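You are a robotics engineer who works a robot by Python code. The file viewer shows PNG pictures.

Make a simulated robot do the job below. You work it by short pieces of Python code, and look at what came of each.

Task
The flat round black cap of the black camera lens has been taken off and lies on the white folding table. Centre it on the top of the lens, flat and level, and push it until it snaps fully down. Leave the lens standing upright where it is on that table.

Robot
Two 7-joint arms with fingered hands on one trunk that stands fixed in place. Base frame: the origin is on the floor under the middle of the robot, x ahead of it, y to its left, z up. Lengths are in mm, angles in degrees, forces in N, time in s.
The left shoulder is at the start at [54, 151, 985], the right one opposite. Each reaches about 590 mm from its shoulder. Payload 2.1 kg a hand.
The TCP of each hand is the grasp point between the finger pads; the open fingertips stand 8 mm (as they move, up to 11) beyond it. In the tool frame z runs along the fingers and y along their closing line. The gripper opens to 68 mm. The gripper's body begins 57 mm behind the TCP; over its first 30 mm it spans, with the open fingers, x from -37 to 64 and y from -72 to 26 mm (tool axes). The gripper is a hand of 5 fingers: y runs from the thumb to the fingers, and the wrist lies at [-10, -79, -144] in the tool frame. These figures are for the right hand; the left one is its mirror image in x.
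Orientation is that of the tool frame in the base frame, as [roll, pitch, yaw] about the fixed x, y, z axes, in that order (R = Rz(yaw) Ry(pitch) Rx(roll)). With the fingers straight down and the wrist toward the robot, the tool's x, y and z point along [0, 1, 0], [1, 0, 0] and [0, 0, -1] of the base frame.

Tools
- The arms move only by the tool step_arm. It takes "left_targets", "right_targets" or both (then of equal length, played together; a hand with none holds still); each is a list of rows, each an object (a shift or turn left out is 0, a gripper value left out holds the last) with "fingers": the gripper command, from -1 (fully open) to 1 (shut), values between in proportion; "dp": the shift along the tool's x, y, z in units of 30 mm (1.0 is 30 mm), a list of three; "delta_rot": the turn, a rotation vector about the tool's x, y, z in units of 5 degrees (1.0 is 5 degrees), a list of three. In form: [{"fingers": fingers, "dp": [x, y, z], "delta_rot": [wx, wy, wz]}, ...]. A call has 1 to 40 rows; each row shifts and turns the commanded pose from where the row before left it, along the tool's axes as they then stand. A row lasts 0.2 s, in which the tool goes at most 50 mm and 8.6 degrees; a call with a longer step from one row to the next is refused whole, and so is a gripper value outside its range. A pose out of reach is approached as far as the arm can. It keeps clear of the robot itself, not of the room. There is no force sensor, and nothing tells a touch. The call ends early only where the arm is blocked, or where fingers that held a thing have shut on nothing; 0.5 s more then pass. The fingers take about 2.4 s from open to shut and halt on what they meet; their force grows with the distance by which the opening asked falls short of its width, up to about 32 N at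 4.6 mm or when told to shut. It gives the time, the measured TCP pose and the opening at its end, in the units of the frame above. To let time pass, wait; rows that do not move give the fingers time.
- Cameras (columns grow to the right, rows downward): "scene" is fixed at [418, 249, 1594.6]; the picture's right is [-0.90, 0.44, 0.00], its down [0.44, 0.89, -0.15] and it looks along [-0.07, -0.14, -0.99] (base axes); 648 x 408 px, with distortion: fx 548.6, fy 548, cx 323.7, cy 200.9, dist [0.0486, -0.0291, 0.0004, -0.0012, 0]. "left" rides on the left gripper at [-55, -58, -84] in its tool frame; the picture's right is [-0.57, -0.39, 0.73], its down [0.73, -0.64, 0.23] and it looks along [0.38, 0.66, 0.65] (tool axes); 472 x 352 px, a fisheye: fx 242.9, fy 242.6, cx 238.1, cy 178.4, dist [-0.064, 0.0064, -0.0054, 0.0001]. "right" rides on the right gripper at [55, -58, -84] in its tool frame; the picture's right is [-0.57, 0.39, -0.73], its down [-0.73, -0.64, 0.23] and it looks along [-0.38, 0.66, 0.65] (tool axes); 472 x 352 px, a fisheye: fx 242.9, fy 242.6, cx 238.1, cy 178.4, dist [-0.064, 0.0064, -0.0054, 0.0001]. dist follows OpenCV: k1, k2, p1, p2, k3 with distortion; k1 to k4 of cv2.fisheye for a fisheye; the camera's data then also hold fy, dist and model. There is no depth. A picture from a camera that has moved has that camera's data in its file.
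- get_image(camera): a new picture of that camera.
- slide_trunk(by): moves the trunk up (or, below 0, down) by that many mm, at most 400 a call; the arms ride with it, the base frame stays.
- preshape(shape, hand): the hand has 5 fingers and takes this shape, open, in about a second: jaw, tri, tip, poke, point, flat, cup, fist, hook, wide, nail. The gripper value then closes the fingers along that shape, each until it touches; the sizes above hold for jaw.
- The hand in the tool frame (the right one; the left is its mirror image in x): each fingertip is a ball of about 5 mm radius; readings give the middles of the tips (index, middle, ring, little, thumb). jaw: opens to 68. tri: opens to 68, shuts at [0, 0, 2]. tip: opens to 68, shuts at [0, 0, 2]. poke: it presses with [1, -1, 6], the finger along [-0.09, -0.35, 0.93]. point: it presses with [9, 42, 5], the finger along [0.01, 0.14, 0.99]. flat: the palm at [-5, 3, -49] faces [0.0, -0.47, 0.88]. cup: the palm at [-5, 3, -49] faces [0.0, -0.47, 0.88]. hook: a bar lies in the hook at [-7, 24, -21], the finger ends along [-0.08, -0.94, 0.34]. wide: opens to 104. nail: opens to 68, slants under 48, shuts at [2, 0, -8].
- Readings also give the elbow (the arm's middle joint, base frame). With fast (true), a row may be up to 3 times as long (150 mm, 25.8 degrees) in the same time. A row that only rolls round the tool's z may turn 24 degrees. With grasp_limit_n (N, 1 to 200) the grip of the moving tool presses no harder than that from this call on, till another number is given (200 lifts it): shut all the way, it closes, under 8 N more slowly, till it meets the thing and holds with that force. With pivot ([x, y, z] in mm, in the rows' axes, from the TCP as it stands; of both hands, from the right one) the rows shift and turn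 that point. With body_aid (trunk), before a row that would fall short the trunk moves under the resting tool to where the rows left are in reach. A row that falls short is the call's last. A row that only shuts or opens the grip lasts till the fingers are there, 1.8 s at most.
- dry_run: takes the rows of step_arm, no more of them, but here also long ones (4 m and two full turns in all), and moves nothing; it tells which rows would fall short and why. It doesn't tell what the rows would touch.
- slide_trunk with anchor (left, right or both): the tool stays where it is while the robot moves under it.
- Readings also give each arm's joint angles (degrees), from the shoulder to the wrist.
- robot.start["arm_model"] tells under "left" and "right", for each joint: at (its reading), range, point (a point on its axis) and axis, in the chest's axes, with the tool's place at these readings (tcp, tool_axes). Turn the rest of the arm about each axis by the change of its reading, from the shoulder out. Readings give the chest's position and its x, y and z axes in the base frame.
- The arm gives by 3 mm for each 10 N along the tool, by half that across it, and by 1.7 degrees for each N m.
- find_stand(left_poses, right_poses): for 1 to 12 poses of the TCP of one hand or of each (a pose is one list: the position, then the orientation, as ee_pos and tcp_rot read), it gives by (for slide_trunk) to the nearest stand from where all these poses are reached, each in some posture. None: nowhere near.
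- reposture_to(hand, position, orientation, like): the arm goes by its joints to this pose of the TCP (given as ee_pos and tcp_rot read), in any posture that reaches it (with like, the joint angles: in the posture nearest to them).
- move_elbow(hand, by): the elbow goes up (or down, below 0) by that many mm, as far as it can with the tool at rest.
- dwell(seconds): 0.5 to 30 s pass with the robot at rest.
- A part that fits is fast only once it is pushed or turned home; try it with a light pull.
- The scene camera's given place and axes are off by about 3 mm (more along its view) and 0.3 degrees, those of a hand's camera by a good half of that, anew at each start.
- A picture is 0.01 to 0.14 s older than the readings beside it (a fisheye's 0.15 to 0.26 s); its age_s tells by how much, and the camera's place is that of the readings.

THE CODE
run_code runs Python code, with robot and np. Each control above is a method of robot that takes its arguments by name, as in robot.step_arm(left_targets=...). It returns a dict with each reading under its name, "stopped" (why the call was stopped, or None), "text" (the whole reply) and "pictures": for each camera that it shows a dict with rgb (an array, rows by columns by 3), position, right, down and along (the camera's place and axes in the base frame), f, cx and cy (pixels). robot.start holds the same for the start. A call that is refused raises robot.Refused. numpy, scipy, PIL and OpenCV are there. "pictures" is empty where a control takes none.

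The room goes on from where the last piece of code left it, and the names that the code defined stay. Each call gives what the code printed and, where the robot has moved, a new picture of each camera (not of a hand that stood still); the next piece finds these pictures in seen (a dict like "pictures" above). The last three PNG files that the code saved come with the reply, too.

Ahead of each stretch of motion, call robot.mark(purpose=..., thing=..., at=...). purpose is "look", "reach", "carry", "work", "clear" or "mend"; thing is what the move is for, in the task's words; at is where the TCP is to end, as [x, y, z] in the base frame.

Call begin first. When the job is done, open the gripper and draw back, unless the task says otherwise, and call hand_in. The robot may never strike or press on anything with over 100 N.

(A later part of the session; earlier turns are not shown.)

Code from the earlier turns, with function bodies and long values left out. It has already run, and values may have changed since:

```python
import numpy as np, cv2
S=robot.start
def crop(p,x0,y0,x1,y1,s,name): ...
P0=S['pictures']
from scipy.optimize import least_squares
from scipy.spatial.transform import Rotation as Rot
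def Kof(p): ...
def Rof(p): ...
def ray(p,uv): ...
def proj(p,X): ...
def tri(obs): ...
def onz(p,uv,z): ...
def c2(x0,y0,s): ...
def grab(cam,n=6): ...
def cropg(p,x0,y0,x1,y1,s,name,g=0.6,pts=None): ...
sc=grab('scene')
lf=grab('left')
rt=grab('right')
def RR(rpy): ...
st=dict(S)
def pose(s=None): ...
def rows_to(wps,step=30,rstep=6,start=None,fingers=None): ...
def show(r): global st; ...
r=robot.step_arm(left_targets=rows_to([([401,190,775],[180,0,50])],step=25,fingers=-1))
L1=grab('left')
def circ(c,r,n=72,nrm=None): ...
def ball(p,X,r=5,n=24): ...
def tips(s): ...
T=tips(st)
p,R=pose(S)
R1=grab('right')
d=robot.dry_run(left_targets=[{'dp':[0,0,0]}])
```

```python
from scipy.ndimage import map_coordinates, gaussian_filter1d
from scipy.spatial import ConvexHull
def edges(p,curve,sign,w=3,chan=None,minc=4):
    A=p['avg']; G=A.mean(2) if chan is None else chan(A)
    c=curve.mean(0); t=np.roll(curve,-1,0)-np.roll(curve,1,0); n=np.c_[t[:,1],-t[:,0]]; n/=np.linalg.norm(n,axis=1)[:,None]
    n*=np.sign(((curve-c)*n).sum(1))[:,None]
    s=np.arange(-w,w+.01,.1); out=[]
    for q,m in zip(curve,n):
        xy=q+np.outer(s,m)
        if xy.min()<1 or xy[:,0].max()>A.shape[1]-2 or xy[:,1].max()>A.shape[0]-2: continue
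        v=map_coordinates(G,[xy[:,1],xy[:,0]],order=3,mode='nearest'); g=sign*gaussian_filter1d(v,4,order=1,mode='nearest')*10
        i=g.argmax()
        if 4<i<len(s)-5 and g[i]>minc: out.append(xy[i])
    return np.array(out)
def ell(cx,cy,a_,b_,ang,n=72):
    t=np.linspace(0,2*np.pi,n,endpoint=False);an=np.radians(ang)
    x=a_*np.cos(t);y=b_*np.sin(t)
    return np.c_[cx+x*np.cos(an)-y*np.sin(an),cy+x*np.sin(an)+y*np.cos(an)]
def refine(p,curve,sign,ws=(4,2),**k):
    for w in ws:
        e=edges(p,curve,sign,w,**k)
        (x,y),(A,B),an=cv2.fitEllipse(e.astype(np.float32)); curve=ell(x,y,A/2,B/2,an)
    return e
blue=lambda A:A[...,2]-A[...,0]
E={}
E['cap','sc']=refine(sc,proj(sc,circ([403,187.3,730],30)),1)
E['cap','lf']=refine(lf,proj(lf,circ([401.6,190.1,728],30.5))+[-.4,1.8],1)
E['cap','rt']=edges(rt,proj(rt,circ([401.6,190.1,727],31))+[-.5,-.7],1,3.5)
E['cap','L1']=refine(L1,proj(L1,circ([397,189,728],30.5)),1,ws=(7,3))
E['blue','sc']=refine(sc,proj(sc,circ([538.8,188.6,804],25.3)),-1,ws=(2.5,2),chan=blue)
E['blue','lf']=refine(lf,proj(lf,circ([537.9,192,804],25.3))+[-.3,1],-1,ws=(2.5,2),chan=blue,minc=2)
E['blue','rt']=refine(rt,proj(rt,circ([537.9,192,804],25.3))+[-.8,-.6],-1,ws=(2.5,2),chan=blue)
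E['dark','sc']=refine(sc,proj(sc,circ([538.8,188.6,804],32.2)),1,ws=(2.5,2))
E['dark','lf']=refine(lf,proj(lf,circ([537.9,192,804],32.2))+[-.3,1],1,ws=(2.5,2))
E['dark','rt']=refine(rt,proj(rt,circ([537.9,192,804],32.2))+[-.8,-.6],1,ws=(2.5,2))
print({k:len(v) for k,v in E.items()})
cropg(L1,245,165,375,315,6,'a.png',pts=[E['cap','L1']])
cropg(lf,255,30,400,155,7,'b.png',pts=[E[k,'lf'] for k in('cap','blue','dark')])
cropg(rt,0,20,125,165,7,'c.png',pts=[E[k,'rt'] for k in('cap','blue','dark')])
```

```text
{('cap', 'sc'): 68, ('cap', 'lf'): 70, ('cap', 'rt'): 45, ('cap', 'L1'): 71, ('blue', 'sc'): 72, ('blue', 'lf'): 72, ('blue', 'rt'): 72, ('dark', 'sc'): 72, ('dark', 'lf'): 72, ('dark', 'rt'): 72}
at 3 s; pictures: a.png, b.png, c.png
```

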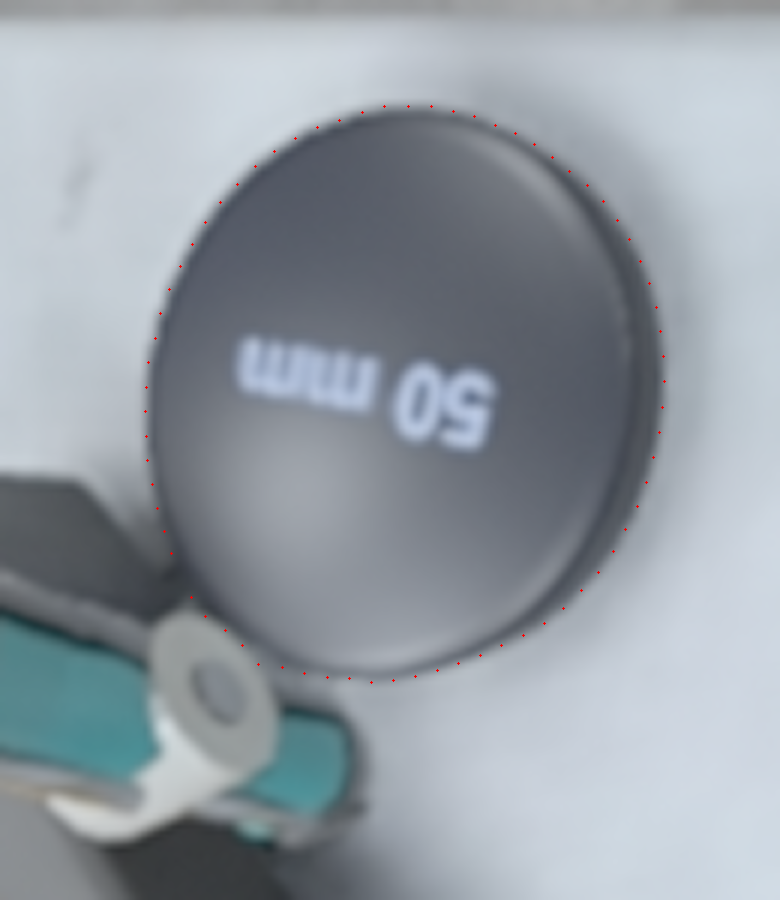

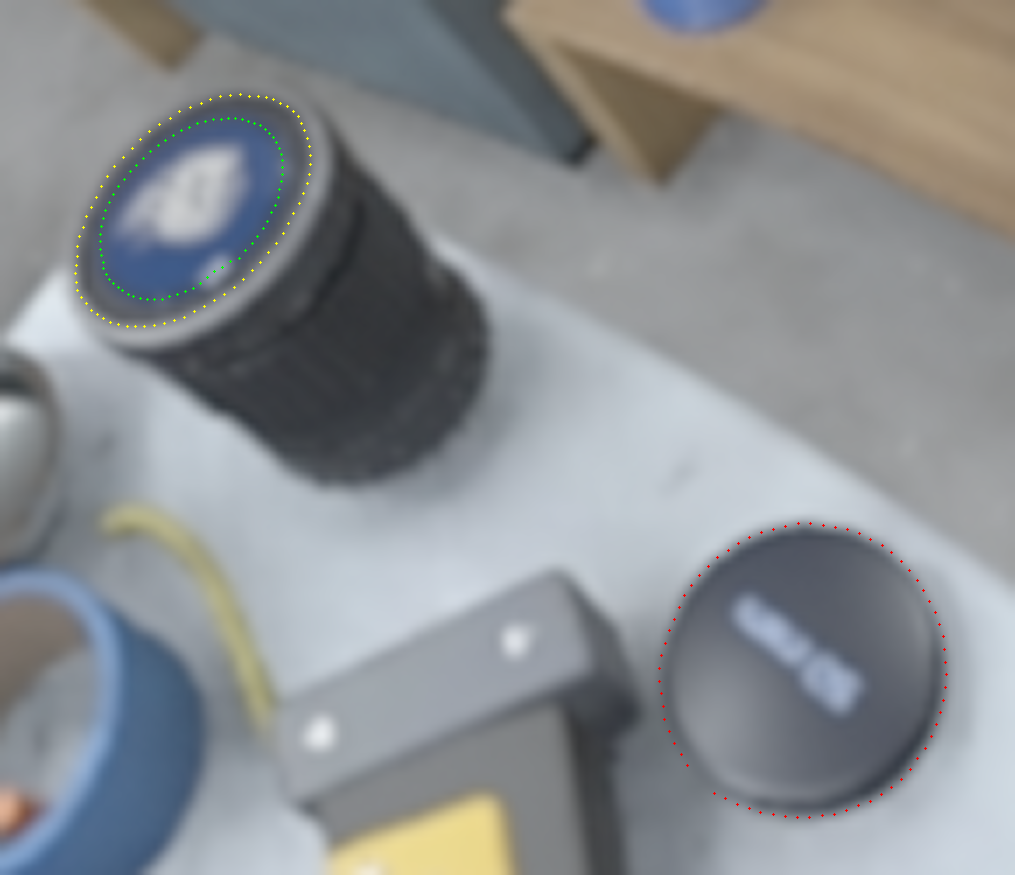

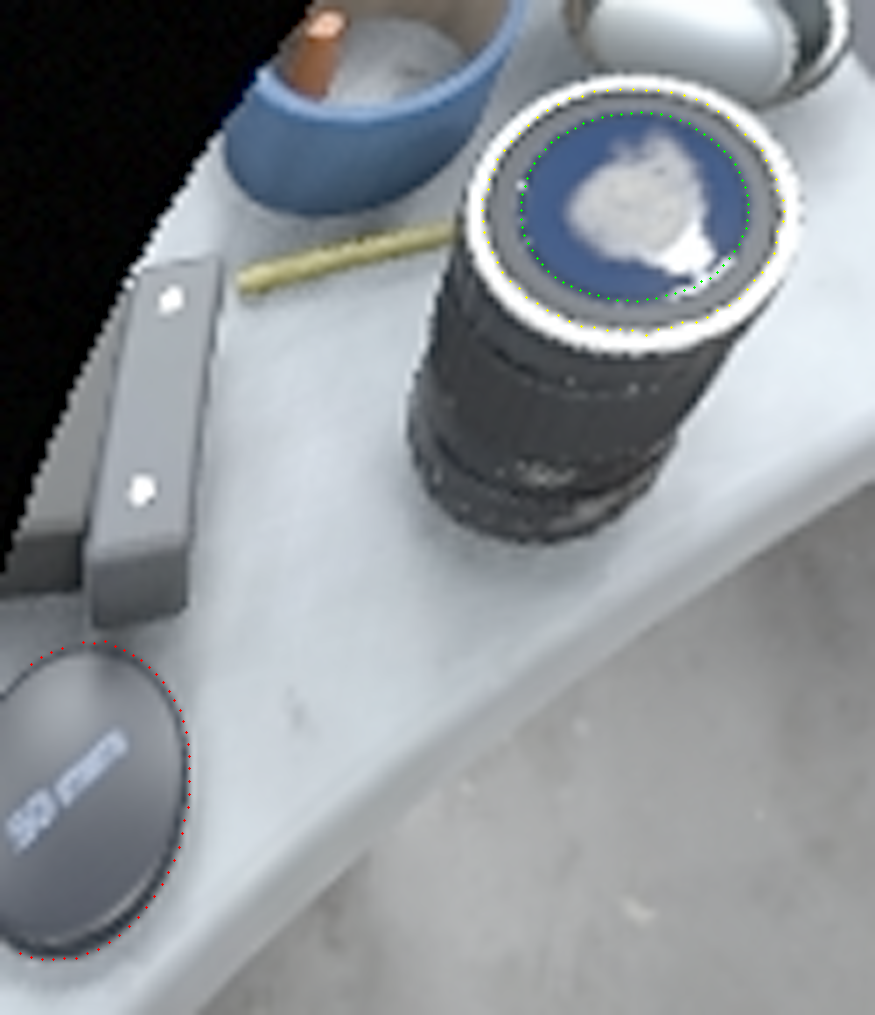

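```python
V={'sc':sc,'lf':lf,'rt':rt,'L1':L1}
a7=c2(190,210,7);b7=c2(250,25,7);c7=c2(0,10,7);d5=c2(180,135,5);a8=c2(195,215,8)
PT={'mark':{'sc':a8(669,290),'lf':b7(716,507),'rt':c7(296,780),'L1':d5(389,305)},
 'r1':{'sc':a8(855,503),'lf':b7(552,677),'rt':c7(142,559)},
 'r2':{'sc':a8(840,758),'lf':b7(354,768),'rt':c7(171,369),'L1':d5(97,860)},
 'ys':{'sc':a8(1030,751),'lf':b7(401,916),'L1':d5(216,1030)}}
def textc(p,c,z=730):
    g=np.arange(-22,22,.25);X,Y=np.meshgrid(g+c[0],g+c[1]);uv=proj(p,np.c_[X.ravel(),Y.ravel(),z+0*X.ravel()])
    B=map_coordinates(p['avg'][...,2],[uv[:,1],uv[:,0]],order=3,mode='nearest').reshape(X.shape).astype(np.float32)
    B=cv2.morphologyEx(B,cv2.MORPH_TOPHAT,cv2.getStructuringElement(cv2.MORPH_ELLIPSE,(55,55)))
    W=np.clip(B-25,0,None)*(np.hypot(X-c[0],Y-c[1])<21)
    return proj(p,[(W*X).sum()/W.sum(),(W*Y).sum()/W.sum(),z])[0]
PT['txt']={k:textc(V[k],c_) for k,c_ in dict(sc=(403,187),lf=(400,192),rt=(401,190),L1=(398,190)).items()}
def pert(p,d):
    q=dict(p);q['position']=p['position']+d[:3];R=Rot.from_rotvec(np.radians(d[3:6]))
    for k in('right','down','along'): q[k]=R.apply(p[k])
    return q
def cres(p,e,c,r):
    X=onz(p,e,c[2]); d=X[:,:2]-c[:2]; n=np.linalg.norm(d,axis=1); u=d/n[:,None]
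    Y=np.c_[c[:2]+r*u,X[:,2]]; y=proj(p,Y); t=proj(p,Y+.1*np.c_[-u[:,1],u[:,0],0*n])-y; t/=np.linalg.norm(t,axis=1)[:,None]
    return np.sign(n-r)*np.abs((e-y)[:,0]*t[:,1]-(e-y)[:,1]*t[:,0])
names=list(V);pn=list(PT)
def unpack(x):
    C={k:pert(V[k],x[6*i:6*i+6]) for i,k in enumerate(names)};o=6*len(names)
    return C,x[o:o+5],x[o+5:o+11],x[o+11:].reshape(-1,3)
def res(x):
    C,cp,ln,X=unpack(x);out=[]
    for i,k in enumerate(names):
        s=[3,3,5,.3,.3,.3] if k=='sc' else [1.7]*3+[.2]*3
        out.append(x[6*i:6*i+6]/s)
    for (o,k),e in E.items():
        if k not in C: continue
        if o=='cap': rr=np.minimum(cres(C[k],e,cp[:3],cp[4]),cres(C[k],e,cp[[0,1,3]],cp[4]))
        elif o=='blue': rr=cres(C[k],e,ln[:3],ln[3])
        else: rr=cres(C[k],e,ln[[0,1,4]],ln[5])
        out.append(np.arcsinh(rr/.3)*.3/.6)
    for j,n in enumerate(pn):
        for k,uv in PT[n].items(): out.append((proj(C[k],X[j])[0]-uv)/.5)
    return np.concatenate(out)
x0=np.r_[np.zeros(24),400,190,730,722,30,538,192,804,25.3,804,32,np.concatenate([tri([(V[k],uv) for k,uv in PT[n].items()])[0] for n in pn])]
sol=least_squares(res,x0);C,cp,ln,X=unpack(sol.x)
sd=np.sqrt(np.diag(np.linalg.inv(sol.jac.T@sol.jac)))
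np.set_printoptions(suppress=True,precision=2,linewidth=150)
print(sol.cost);print(sol.x[:24].reshape(4,6));print('cap',cp,sd[24:29]);print('lens',ln,sd[29:35]);print(dict(zip(pn,X)))
for j,n in enumerate(pn): print(n,{k:proj(C[k],X[j])[0]-uv for k,uv in PT[n].items()})
for k in('lf','L1'):
    p,R=pose(V[k]['st']);print(k,R.inv().apply(C[k]['position']-p))
cropg(L1,245,165,375,315,6,'a.png',pts=[proj(C['L1'],circ(cp[:3],cp[4])),proj(C['L1'],circ(cp[[0,1,3]],cp[4]))])
cropg(L1,205,145,255,195,16,'b.png',g=.6)
cropg(L1,265,262,315,312,16,'c.png',g=.6)
```

```text
34.9305115336126
[[ 0.14  1.33 -1.51  0.17  0.17 -0.  ]
 [-0.27 -1.12 -0.13 -0.14  0.02 -0.  ]
 [-0.64 -0.83  0.32 -0.03 -0.03  0.01]
 [ 0.86  1.52 -0.02  0.04 -0.02 -0.01]]
cap [400.76 191.11 729.43 721.7   30.53] [1.22 1.1  1.96 2.07 0.21]
lens [535.96 192.76 807.4   24.71 807.44  32.11] [1.68 1.12 1.57 0.16 1.57 0.2 ]
{'mark': array([455.25, 171.33, 722.28]), 'r1': array([439.87, 226.14, 751.98]), 'r2': array([463.32, 267.19, 753.27]), 'ys': array([430.82, 281.92, 752.09]), 'txt': array([399.44, 190.62, 731.6 ])}
mark {'sc': array([0.11, 0.23]), 'lf': array([-0.14,  0.24]), 'rt': array([-0.01,  0.27]), 'L1': array([-0.12, -0.18])}
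r1 {'sc': array([0.13, 0.31]), 'lf': array([-0.07, -0.28]), 'rt': array([-0.09,  0.25])}
r2 {'sc': array([-0.1 ,  0.24]), 'lf': array([ 0.19, -0.09]), 'rt': array([-0.24,  0.11]), 'L1': array([-0.09, -0.01])}
ys {'sc': array([-0.07,  0.21]), 'lf': array([ 0.41, -0.06]), 'L1': array([-0.1 ,  0.08])}
txt {'sc': array([ 0.16, -0.09]), 'lf': array([0.06, 0.23]), 'rt': array([0.18, 0.03]), 'L1': array([-0.12, -0.04])}
lf [-53.92 -58.82 -83.97]
L1 [-54.41 -58.82 -83.89]
at 3 s; pictures: a.png, b.png, c.png
```

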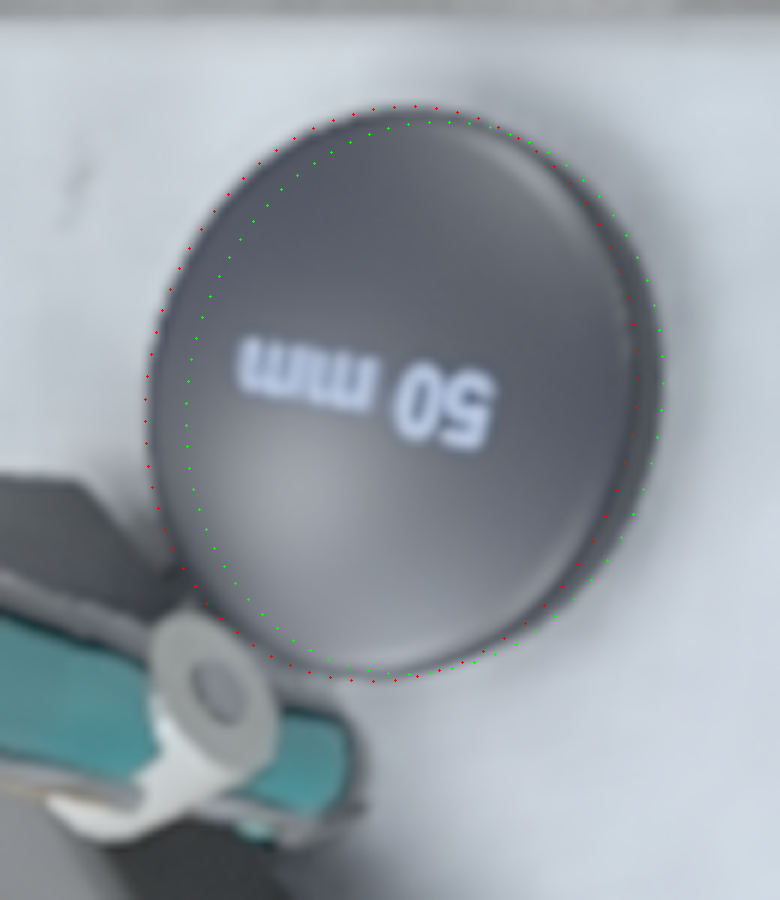

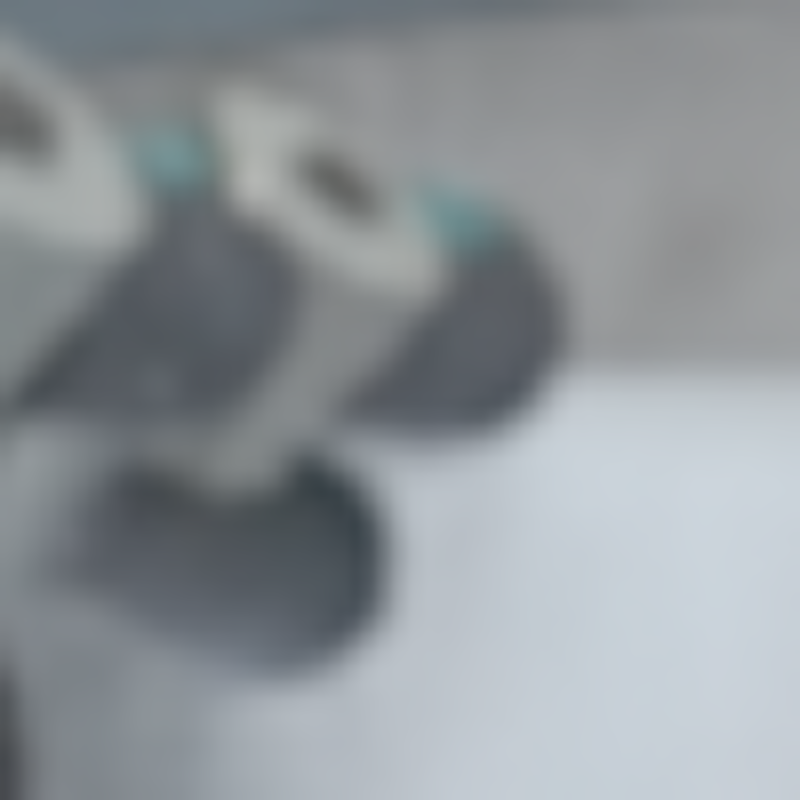

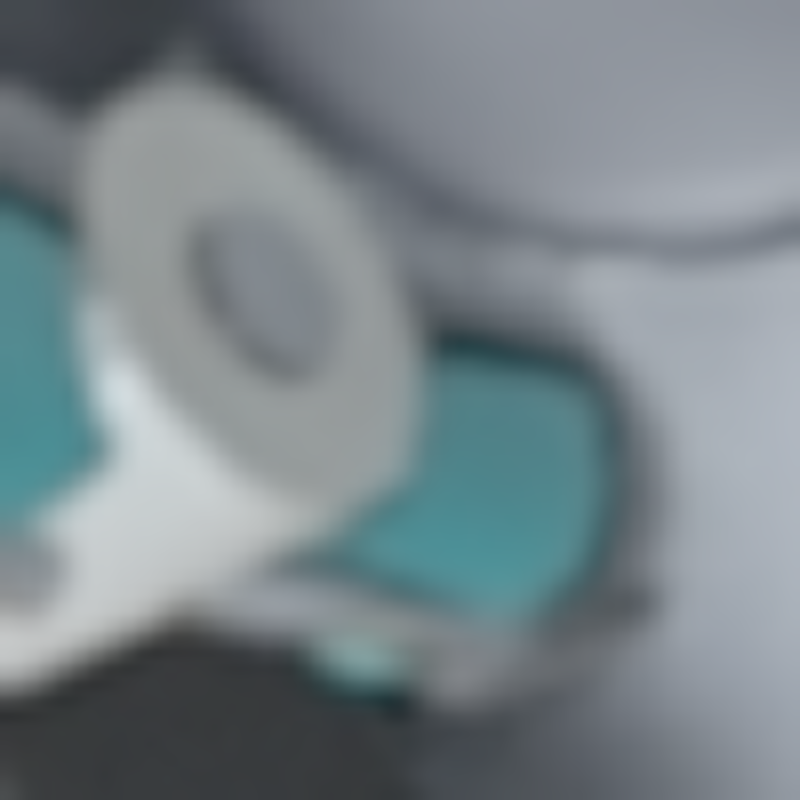

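```python
print(proj(C['L1'],tips(st)[[0,1,4]]))
Rg=RR([180,0,50])*Rot.from_rotvec([np.radians(-1.0),0,0])
r=robot.step_arm(left_targets=rows_to([([401.2,190.8,741],Rg)],step=12)); show(r)
L2=grab('left');L2['st']=dict(st)
p,R=pose();print(R.inv().apply(L2['position']-p))
def mounted(pic,s,t,Rm):
    p,R=pose(s);q=dict(pic);q['position']=p+R.apply(t);q['right'],q['down'],q['along']=R.apply(Rm);return q
p1,R1_=pose(L1['st']);tm=R1_.inv().apply(C['L1']['position']-p1);Rm=R1_.inv().apply(Rof(C['L1']))
M2=mounted(L2,st,tm,Rm)
cropg(L2,180,135,350,320,6,'a.png',pts=[proj(M2,circ(cp[:3],cp[4])),proj(M2,circ(cp[[0,1,3]],cp[4]))]+[ball(M2,t) for t in tips(st)[[0,1,4]]])
```

```text
[[234.88 166.72]
 [223.71 180.03]
 [295.64 291.72]]
{'stopped': None, 'time_s': 5.2, 'left_ee_pos': [401.2, 188.8, 742.1], 'left_tcp_rot': [179.2, 0.0, 50.1], 'left_finger_gap': 64.2, 'left_shape': 'tri', 'left_fingertips': [[-5.9, 37.5, 2.2], [5.8, 39.3, 3.0], [16.6, -4.1, -36.5], [24.4, -5.5, -39.8], [0.2, -39.1, 1.3]], 'left_joint angles': [36.9, 48.0, -25.8, 96.6, 65.8, -65.7, -18.9], 'left_elbow': [145.2, 305.7, 861.3], "left joints allow a turn about the tool's z of": [90.0, -190.0], 'chest position': [38.9, 2.3, 988.5]}
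[-54.62 -59.77 -85.24]
at 5 s; pictures: scene, left, a.png
```

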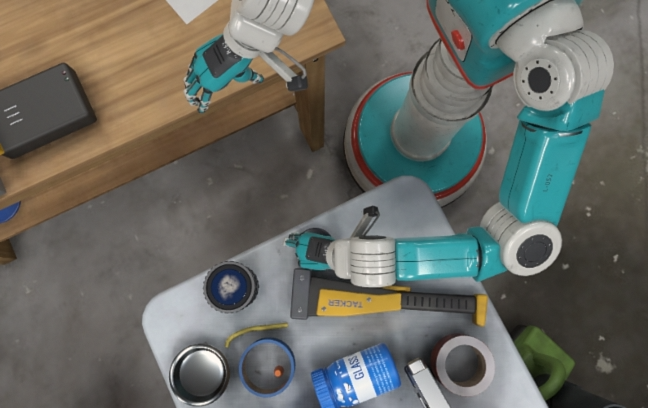

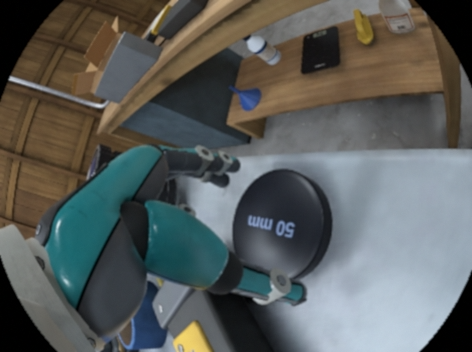

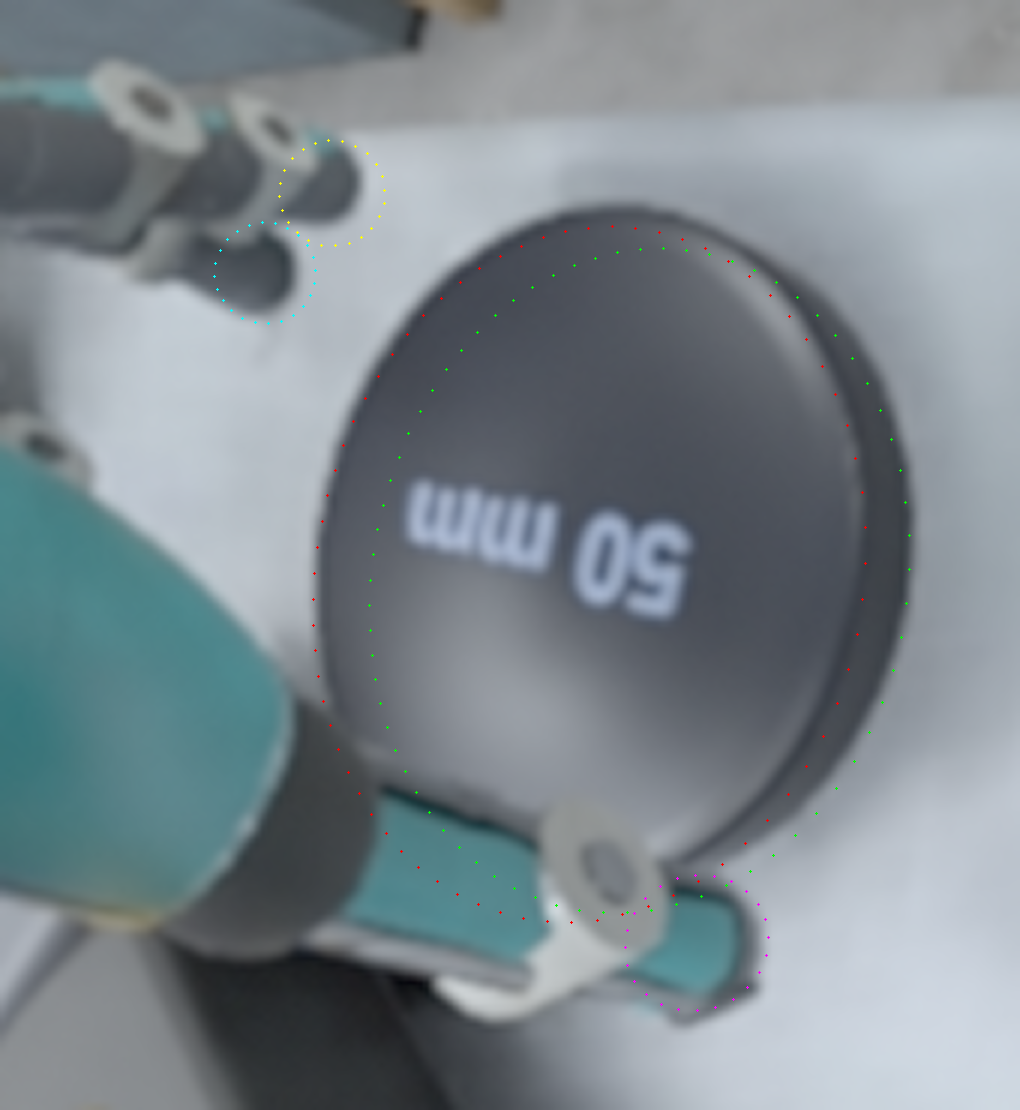

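```python
def hull(p,cp,n=90):
    q=np.r_[proj(p,circ(cp[:3],cp[4],n)),proj(p,circ(cp[[0,1,3]],cp[4],n))];return q[ConvexHull(q).vertices]
e=edges(L2,hull(M2,cp)+[0,-3.5],1,3.5,minc=8)
e=e[~((e[:,1]>250)&(e[:,0]<297))]
E['cap','L2']=e;V['L2']=L2;names=list(V)
PT['txt']['L2']=textc(L2,(400,190),731)
x0=np.r_[sol.x[:24],np.zeros(6),sol.x[24:]]
sol=least_squares(res,x0);C,cp,ln,X=unpack(sol.x)
print(sol.cost);print(sol.x[:30].reshape(5,6));print('cap',cp);print('lens',ln);print(dict(zip(pn,X)))
for k in('lf','L1','L2'):
    p,R=pose(V[k]['st']);print(k,R.inv().apply(C[k]['position']-p),'tcp from cam rep',V[k]['position']-R.apply([-55,-58,-84]),'from fit',C[k]['position']-R.apply([-55,-58,-84]),'read',p)
    print((R.inv().apply(Rof(V[k]))*100).ravel())
cropg(L2,180,135,350,320,6,'a.png',pts=[proj(C['L2'],circ(cp[:3],cp[4])),proj(C['L2'],circ(cp[[0,1,3]],cp[4])),e])
R2=grab('right');S2=grab('scene')
cropg(R2,0,70,80,180,9,'c.png',g=.7,pts=[ball(pert(R2,sol.x[12:18]),t) for t in tips(st)[[0,1]]])
```

```text
40.24188739149143
[[-0.04  1.02 -2.67  0.14  0.18 -0.01]
 [-0.29 -1.63  0.08 -0.17  0.03 -0.02]
 [-0.84 -1.14  0.52 -0.04 -0.02  0.01]
 [ 0.62  0.95  0.55  0.02 -0.04 -0.02]
 [ 0.53  1.5  -0.83 -0.02  0.06  0.03]]
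cap [400.44 190.44 730.32 722.11  30.41]
lens [535.34 192.12 808.04  24.66 808.07  32.04]
{'mark': array([454.79, 170.7 , 723.12]), 'r1': array([439.46, 225.43, 752.69]), 'r2': array([462.84, 266.38, 754.03]), 'ys': array([430.43, 281.1 , 752.84]), 'txt': array([398.91, 190.01, 733.13])}
lf [-54.43 -58.84 -84.17] tcp from cam rep [294.85 294.7  935.5 ] from fit [294.56 293.07 935.57] read [295.4 292.5 935.4]
[-56.77 -38.57  72.73  73.13 -64.2   23.03  37.8   66.27  64.65]
L1 [-55.   -58.63 -84.45] tcp from cam rep [400.3  190.26 776.  ] from fit [400.92 191.2  776.55] read [401.4 190.8 776.1]
[-56.48 -38.66  72.9   73.28 -64.11  22.78  37.94  66.29  64.55]
L2 [-53.13 -60.34 -84.42] tcp from cam rep [400.07 190.24 743.32] from fit [400.6  191.74 742.49] read [401.2 188.8 742.1]
[-56.4  -38.68  72.95  73.5  -63.8   22.99  37.65  66.57  64.42]
at 5 s; pictures: a.png, c.png
```

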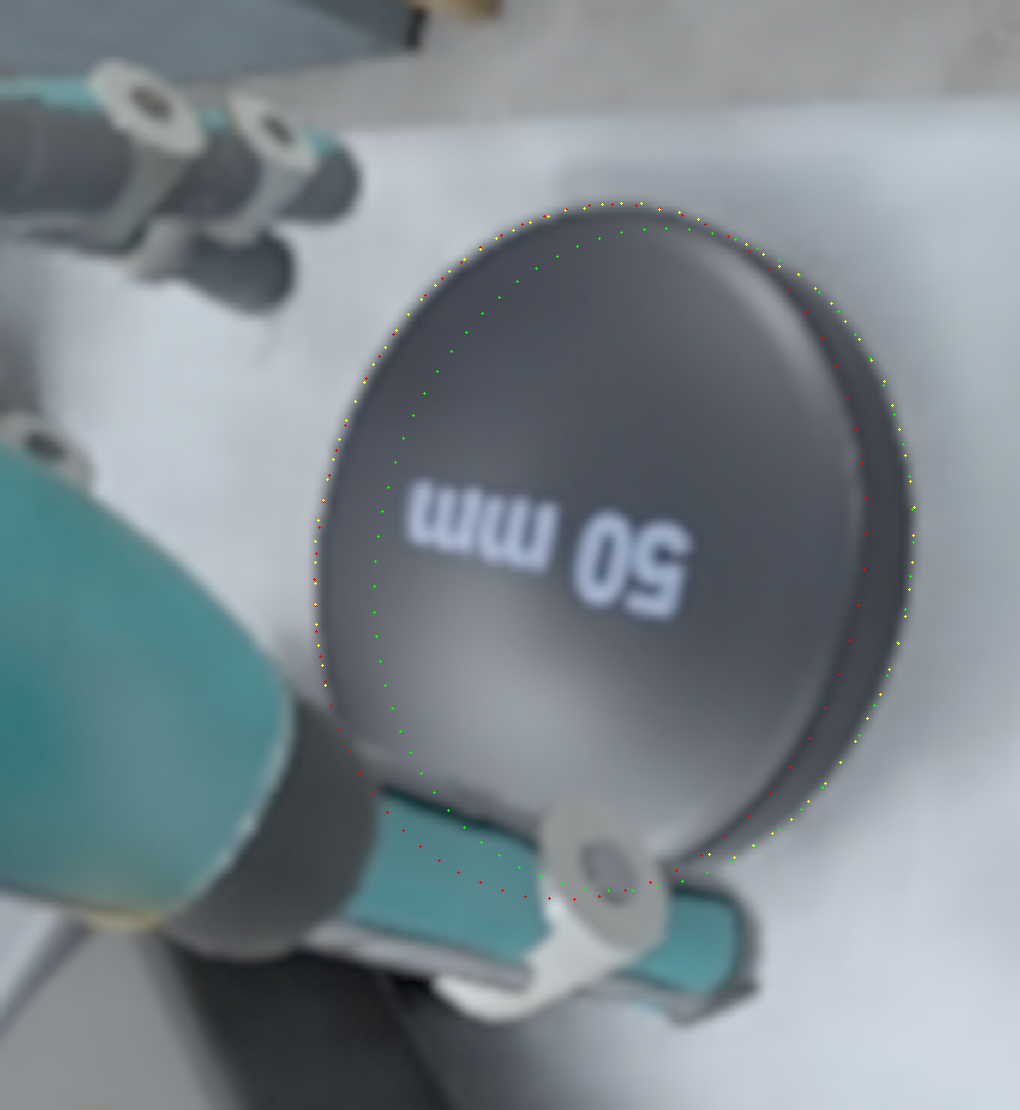

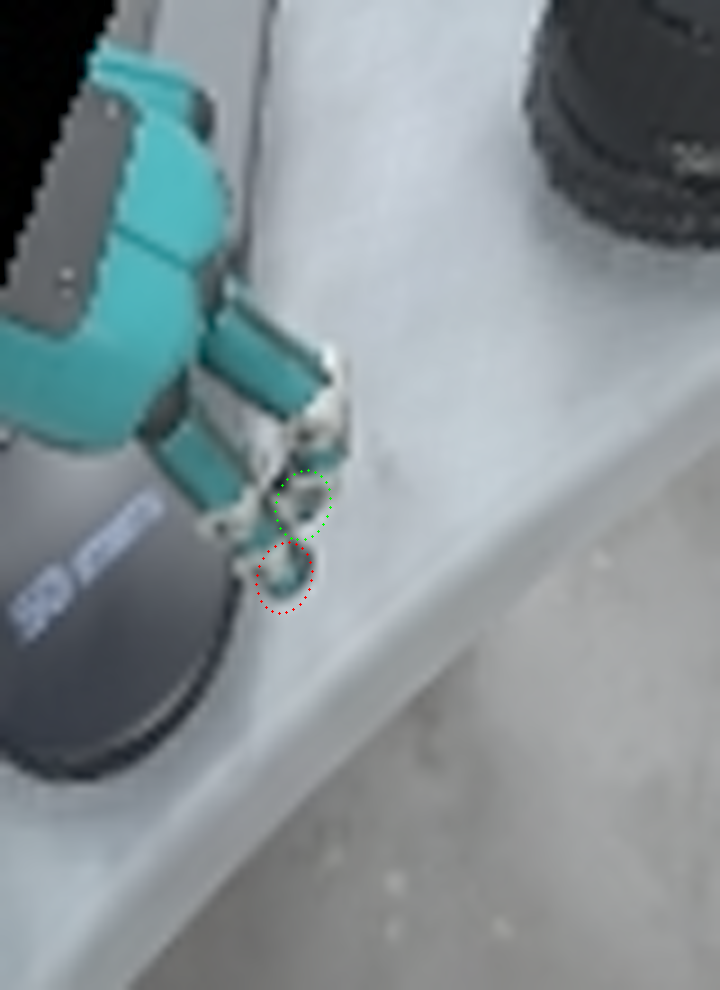

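```python
Rc=Rg
def rel(wps,step=12,fingers=None,R0=None):
    # waypoints as shifts (base axes) from the present commanded pose
    return rows_to(wps,step=step,start=(np.zeros(3),R0 or Rc),fingers=fingers)
r=robot.step_arm(left_targets=rel([([0.3,-1.3,-12],Rc)],step=6)+[{'fingers':1}],grasp_limit_n=10); show(r)
L3=grab('left');L3['st']=dict(st);R3=grab('right')
cropg(L3,180,135,350,320,6,'a.png')
cropg(R3,0,70,80,180,9,'c.png',g=.7)
print(L3['position']-pose()[1].apply([-55,-58,-84]))
```

```text
{'stopped': None, 'time_s': 7.4, 'left_ee_pos': [400.6, 186.0, 729.2], 'left_tcp_rot': [179.2, 0.0, 50.1], 'left_finger_gap': 55.4, 'left_shape': 'tri', 'left_fingertips': [[-6.6, 33.3, 2.4], [6.4, 32.8, 3.1], [16.6, -5.0, -39.5], [23.1, -6.1, -43.3], [0.0, -32.4, 1.5]], 'left_joint angles': [35.7, 47.0, -26.5, 95.2, 64.8, -63.7, -19.9], 'left_elbow': [144.5, 303.4, 857.7], "left joints allow a turn about the tool's z of": [80.0, -190.0], 'chest position': [38.9, 2.3, 988.5]}
[399.07 188.54 729.72]
at 7 s; pictures: scene, left, a.png, c.png
```

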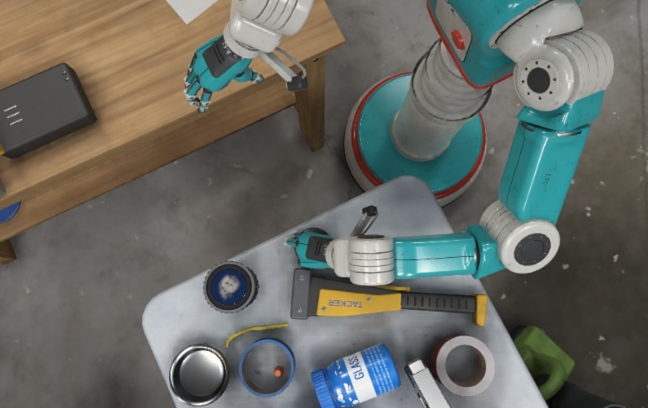

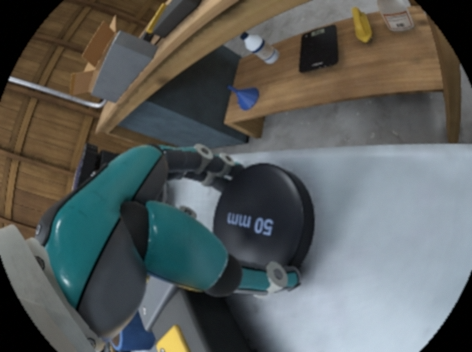

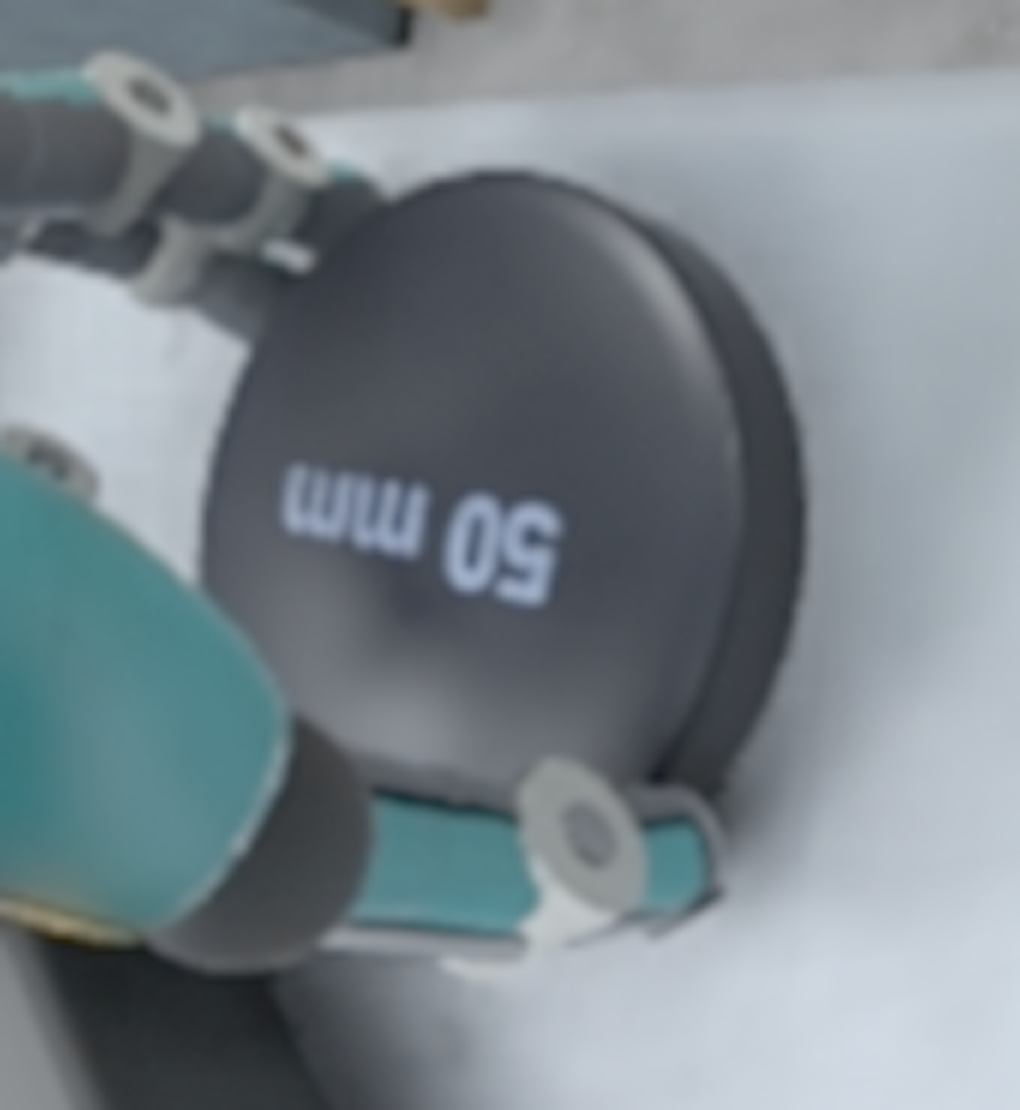

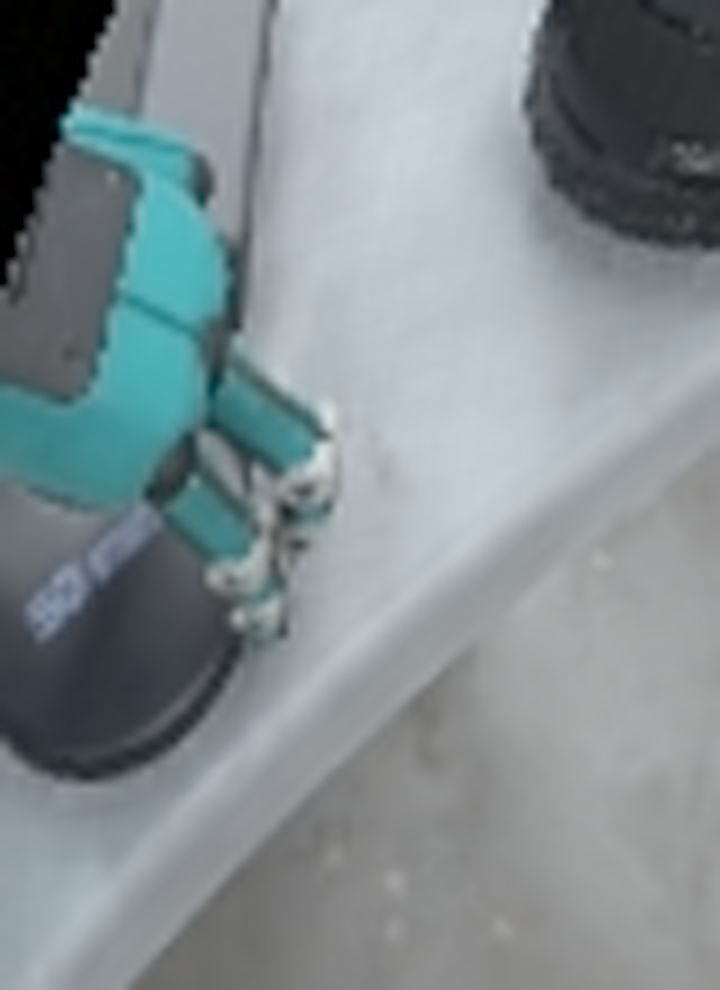

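```python
def RY(y): return RR([180,0,y])*Rot.from_rotvec([np.radians(-1.0),0,0])
def carry(y): return [([0,0,36],RY(50),12),([14,0,80],RY(50+(y-50)*.25),24),([55,2,112],RY(50+(y-50)*.55),27),([134,3,112],RY(y),20)]
for y in (60,65,70,75,80,90):
    for ex in (0,8):
        print(y,ex,robot.dry_run(left_targets=rel(carry(y)+[([134+ex,3,65],RY(y),12)]))['text'].split('\n')[0][:150])
```

```text
60 0 left hand would fall short: row 15 (row 15: the arm is stretched; short by 12.0 mm and 0.0 degrees; the last pose is in reach with the trunk moved by 
60 8 left hand would fall short: row 12, 14, 15 (row 12: the arm is stretched; short by 6.0 mm and 0.0 degrees; the last pose is in reach with the trunk mo
65 0 every row is in reach
65 8 left hand would fall short: row 14, 15 (row 14: the arm is stretched; short by 5.0 mm and 0.0 degrees; the last pose is in reach with the trunk moved 
70 0 every row is in reach
70 8 every row is in reach
75 0 every row is in reach
75 8 every row is in reach
80 0 every row is in reach
80 8 every row is in reach
90 0 every row is in reach
90 8 every row is in reach
at 7 s; pictures: scene
```

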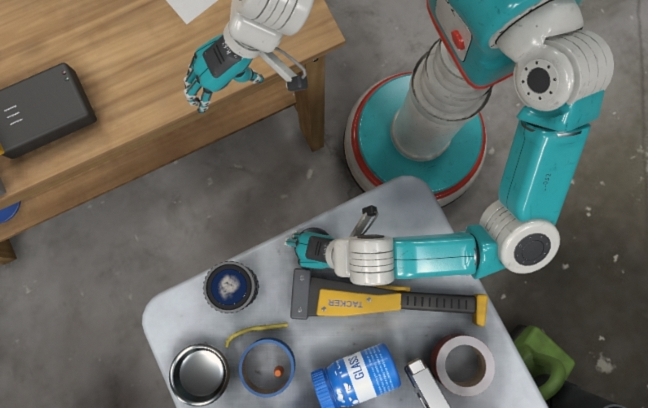

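```python
robot.mark(purpose='carry',thing='lens cap',at=[535,191,817])
r=robot.step_arm(left_targets=rel(carry(82))); show(r); Rc=RY(82)
L4=grab('left');L4['st']=dict(st);R4=grab('right');S4=grab('scene')
print(L4['position']-pose()[1].apply([-55,-58,-84]))
cropg(L4,180,135,400,330,5,'a.png')
cropg(R4,0,10,140,150,6,'c.png',g=.7)
```

```text
{'stopped': None, 'time_s': 10.8, 'left_ee_pos': [534.7, 189.6, 840.6], 'left_tcp_rot': [179.3, 0.1, 81.9], 'left_finger_gap': 56.8, 'left_shape': 'tri', 'left_fingertips': [[-6.3, 32.1, 2.9], [5.9, 32.7, 2.2], [15.6, -4.0, -42.3], [24.2, -4.1, -46.5], [1.4, -31.9, 1.8]], 'left_joint angles': [78.6, 23.7, -34.7, 51.1, 42.9, -72.0, 1.2], 'left_elbow': [252.1, 226.6, 936.0], "left joints allow a turn about the tool's z of": [20.0, -60.0], 'chest position': [39.2, 1.3, 987.7]}
[533.46 191.59 840.32]
at 11 s; pictures: scene, left, a.png, c.png
```

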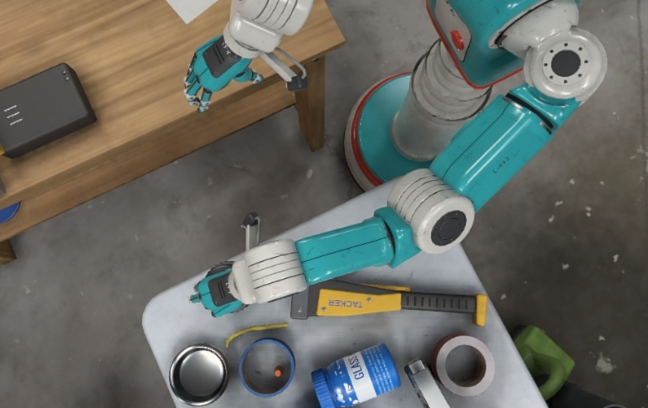

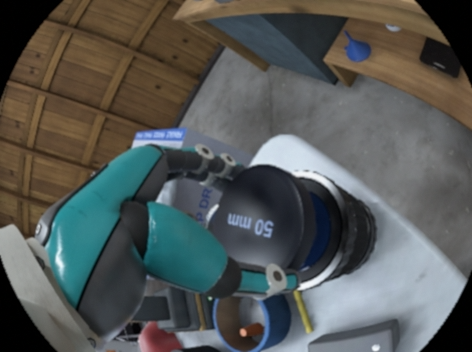

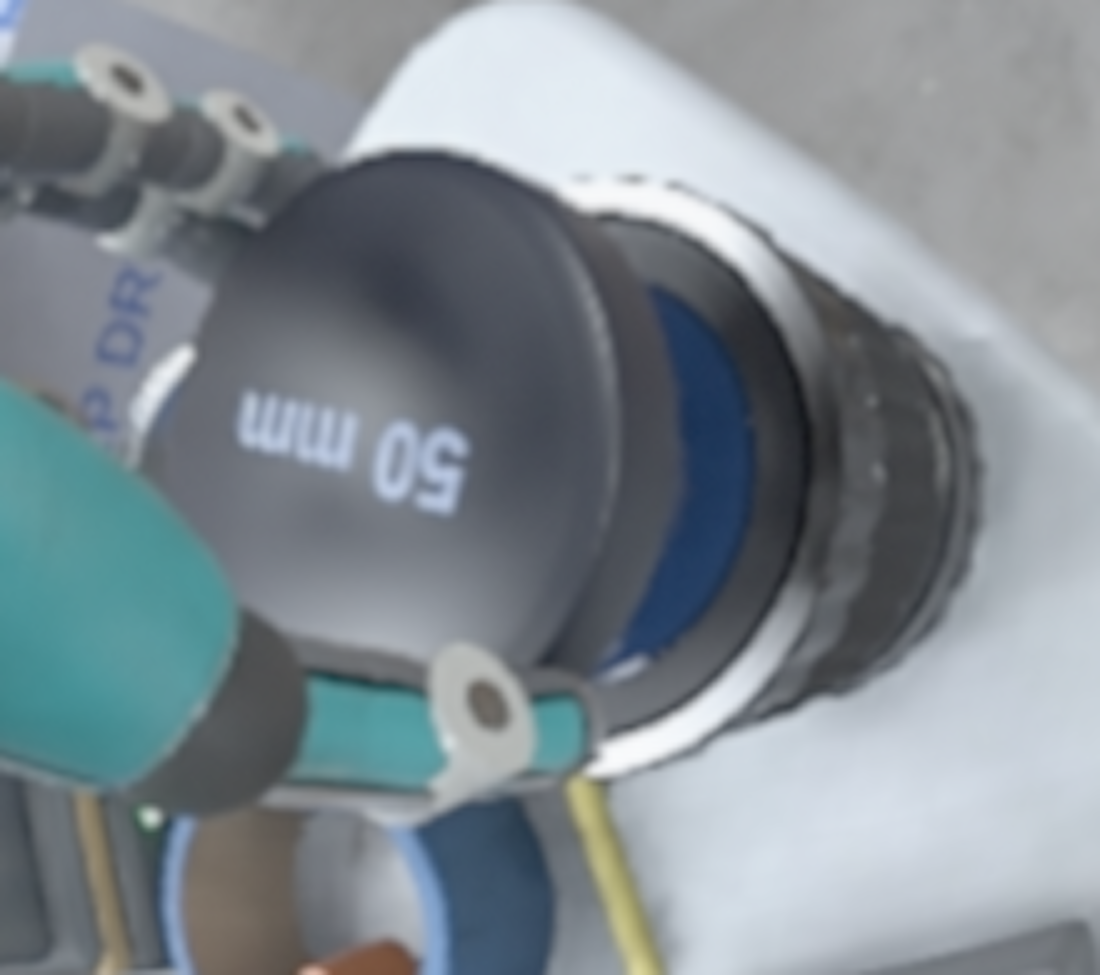

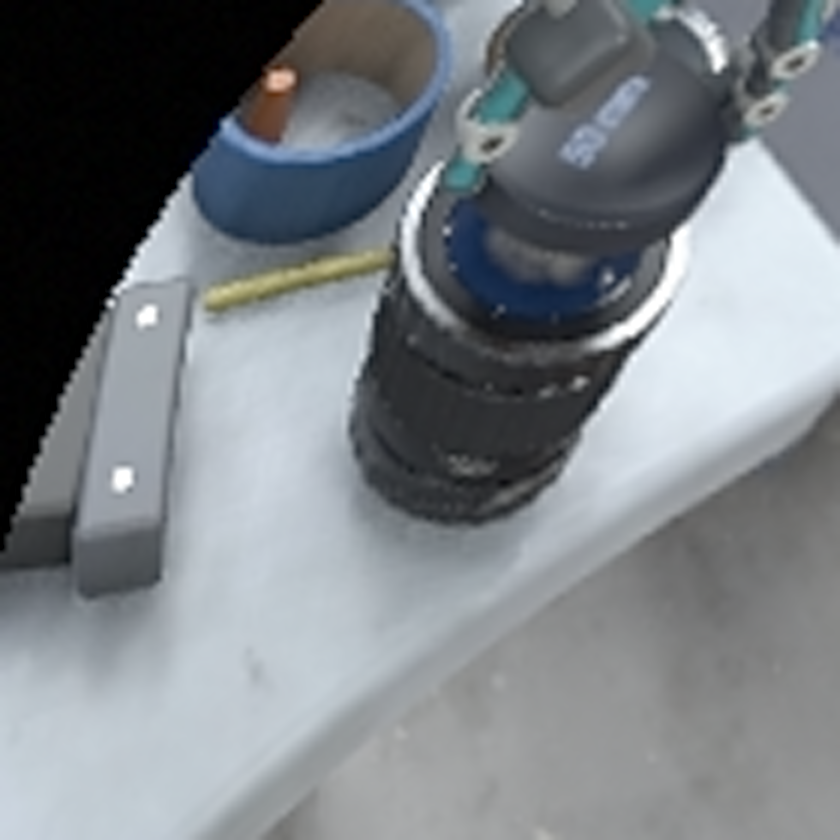

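```python
def edgesc(p,curve,w=3,minc=3,sig=4):
    A=p['avg']; c=curve.mean(0); t=np.roll(curve,-1,0)-np.roll(curve,1,0); n=np.c_[t[:,1],-t[:,0]]; n/=np.linalg.norm(n,axis=1)[:,None]
    s=np.arange(-w,w+.01,.1); out=[]
    for q,m in zip(curve,n):
        xy=q+np.outer(s,m)
        x0,y0=np.maximum(np.floor(xy.min(0)).astype(int)-6,0);x1,y1=np.ceil(xy.max(0)).astype(int)+7
        g=np.sqrt(np.mean([(gaussian_filter1d(map_coordinates(A[y0:y1,x0:x1,ch],[xy[:,1]-y0,xy[:,0]-x0],order=3,mode='nearest'),sig,order=1,mode='nearest')*10)**2 for ch in range(3)],0))
        i=g.argmax()
        if 4<i<len(s)-5 and g[i]>minc: out.append(xy[i])
    return np.array(out)
p2,R2_=pose(L2['st'])
tm=np.array([-54.6,-58.6,-84.2])
Rm=np.mean([pose(q['st'])[1].inv().apply(Rof(q)) for q in (lf,L1,L2,L3,L4)],0);u,_,vt=np.linalg.svd(Rm);Rm=u@vt
CT=dict(L4);CT['position']=tm;CT['right'],CT['down'],CT['along']=Rm   # camera in the tool frame
h=hull(CT,np.array([1.2,.6,-.5,8,30.4]),120)
def nf(e): return e[~(((e[:,1]>228)&(e[:,0]<240))|((e[:,1]>255)&(e[:,0]<299))|(e[:,1]>268))]
e3=nf(edgesc(L3,h,4));e4=nf(edgesc(L4,h,4,minc=2))
cropg(L3,195,150,345,300,7,'a.png',pts=[e3,h])
eb=edgesc(L4,proj(L4,circ(ln[:3],ln[3],120)),4);ed=edges(L4,proj(L4,circ(ln[[0,1,4]],ln[5],120)),1,4)
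cropg(L4,195,150,365,300,7,'b.png',pts=[e4,h,eb,ed],g=.5)
```

```text
at 11 s; pictures: a.png, b.png
```

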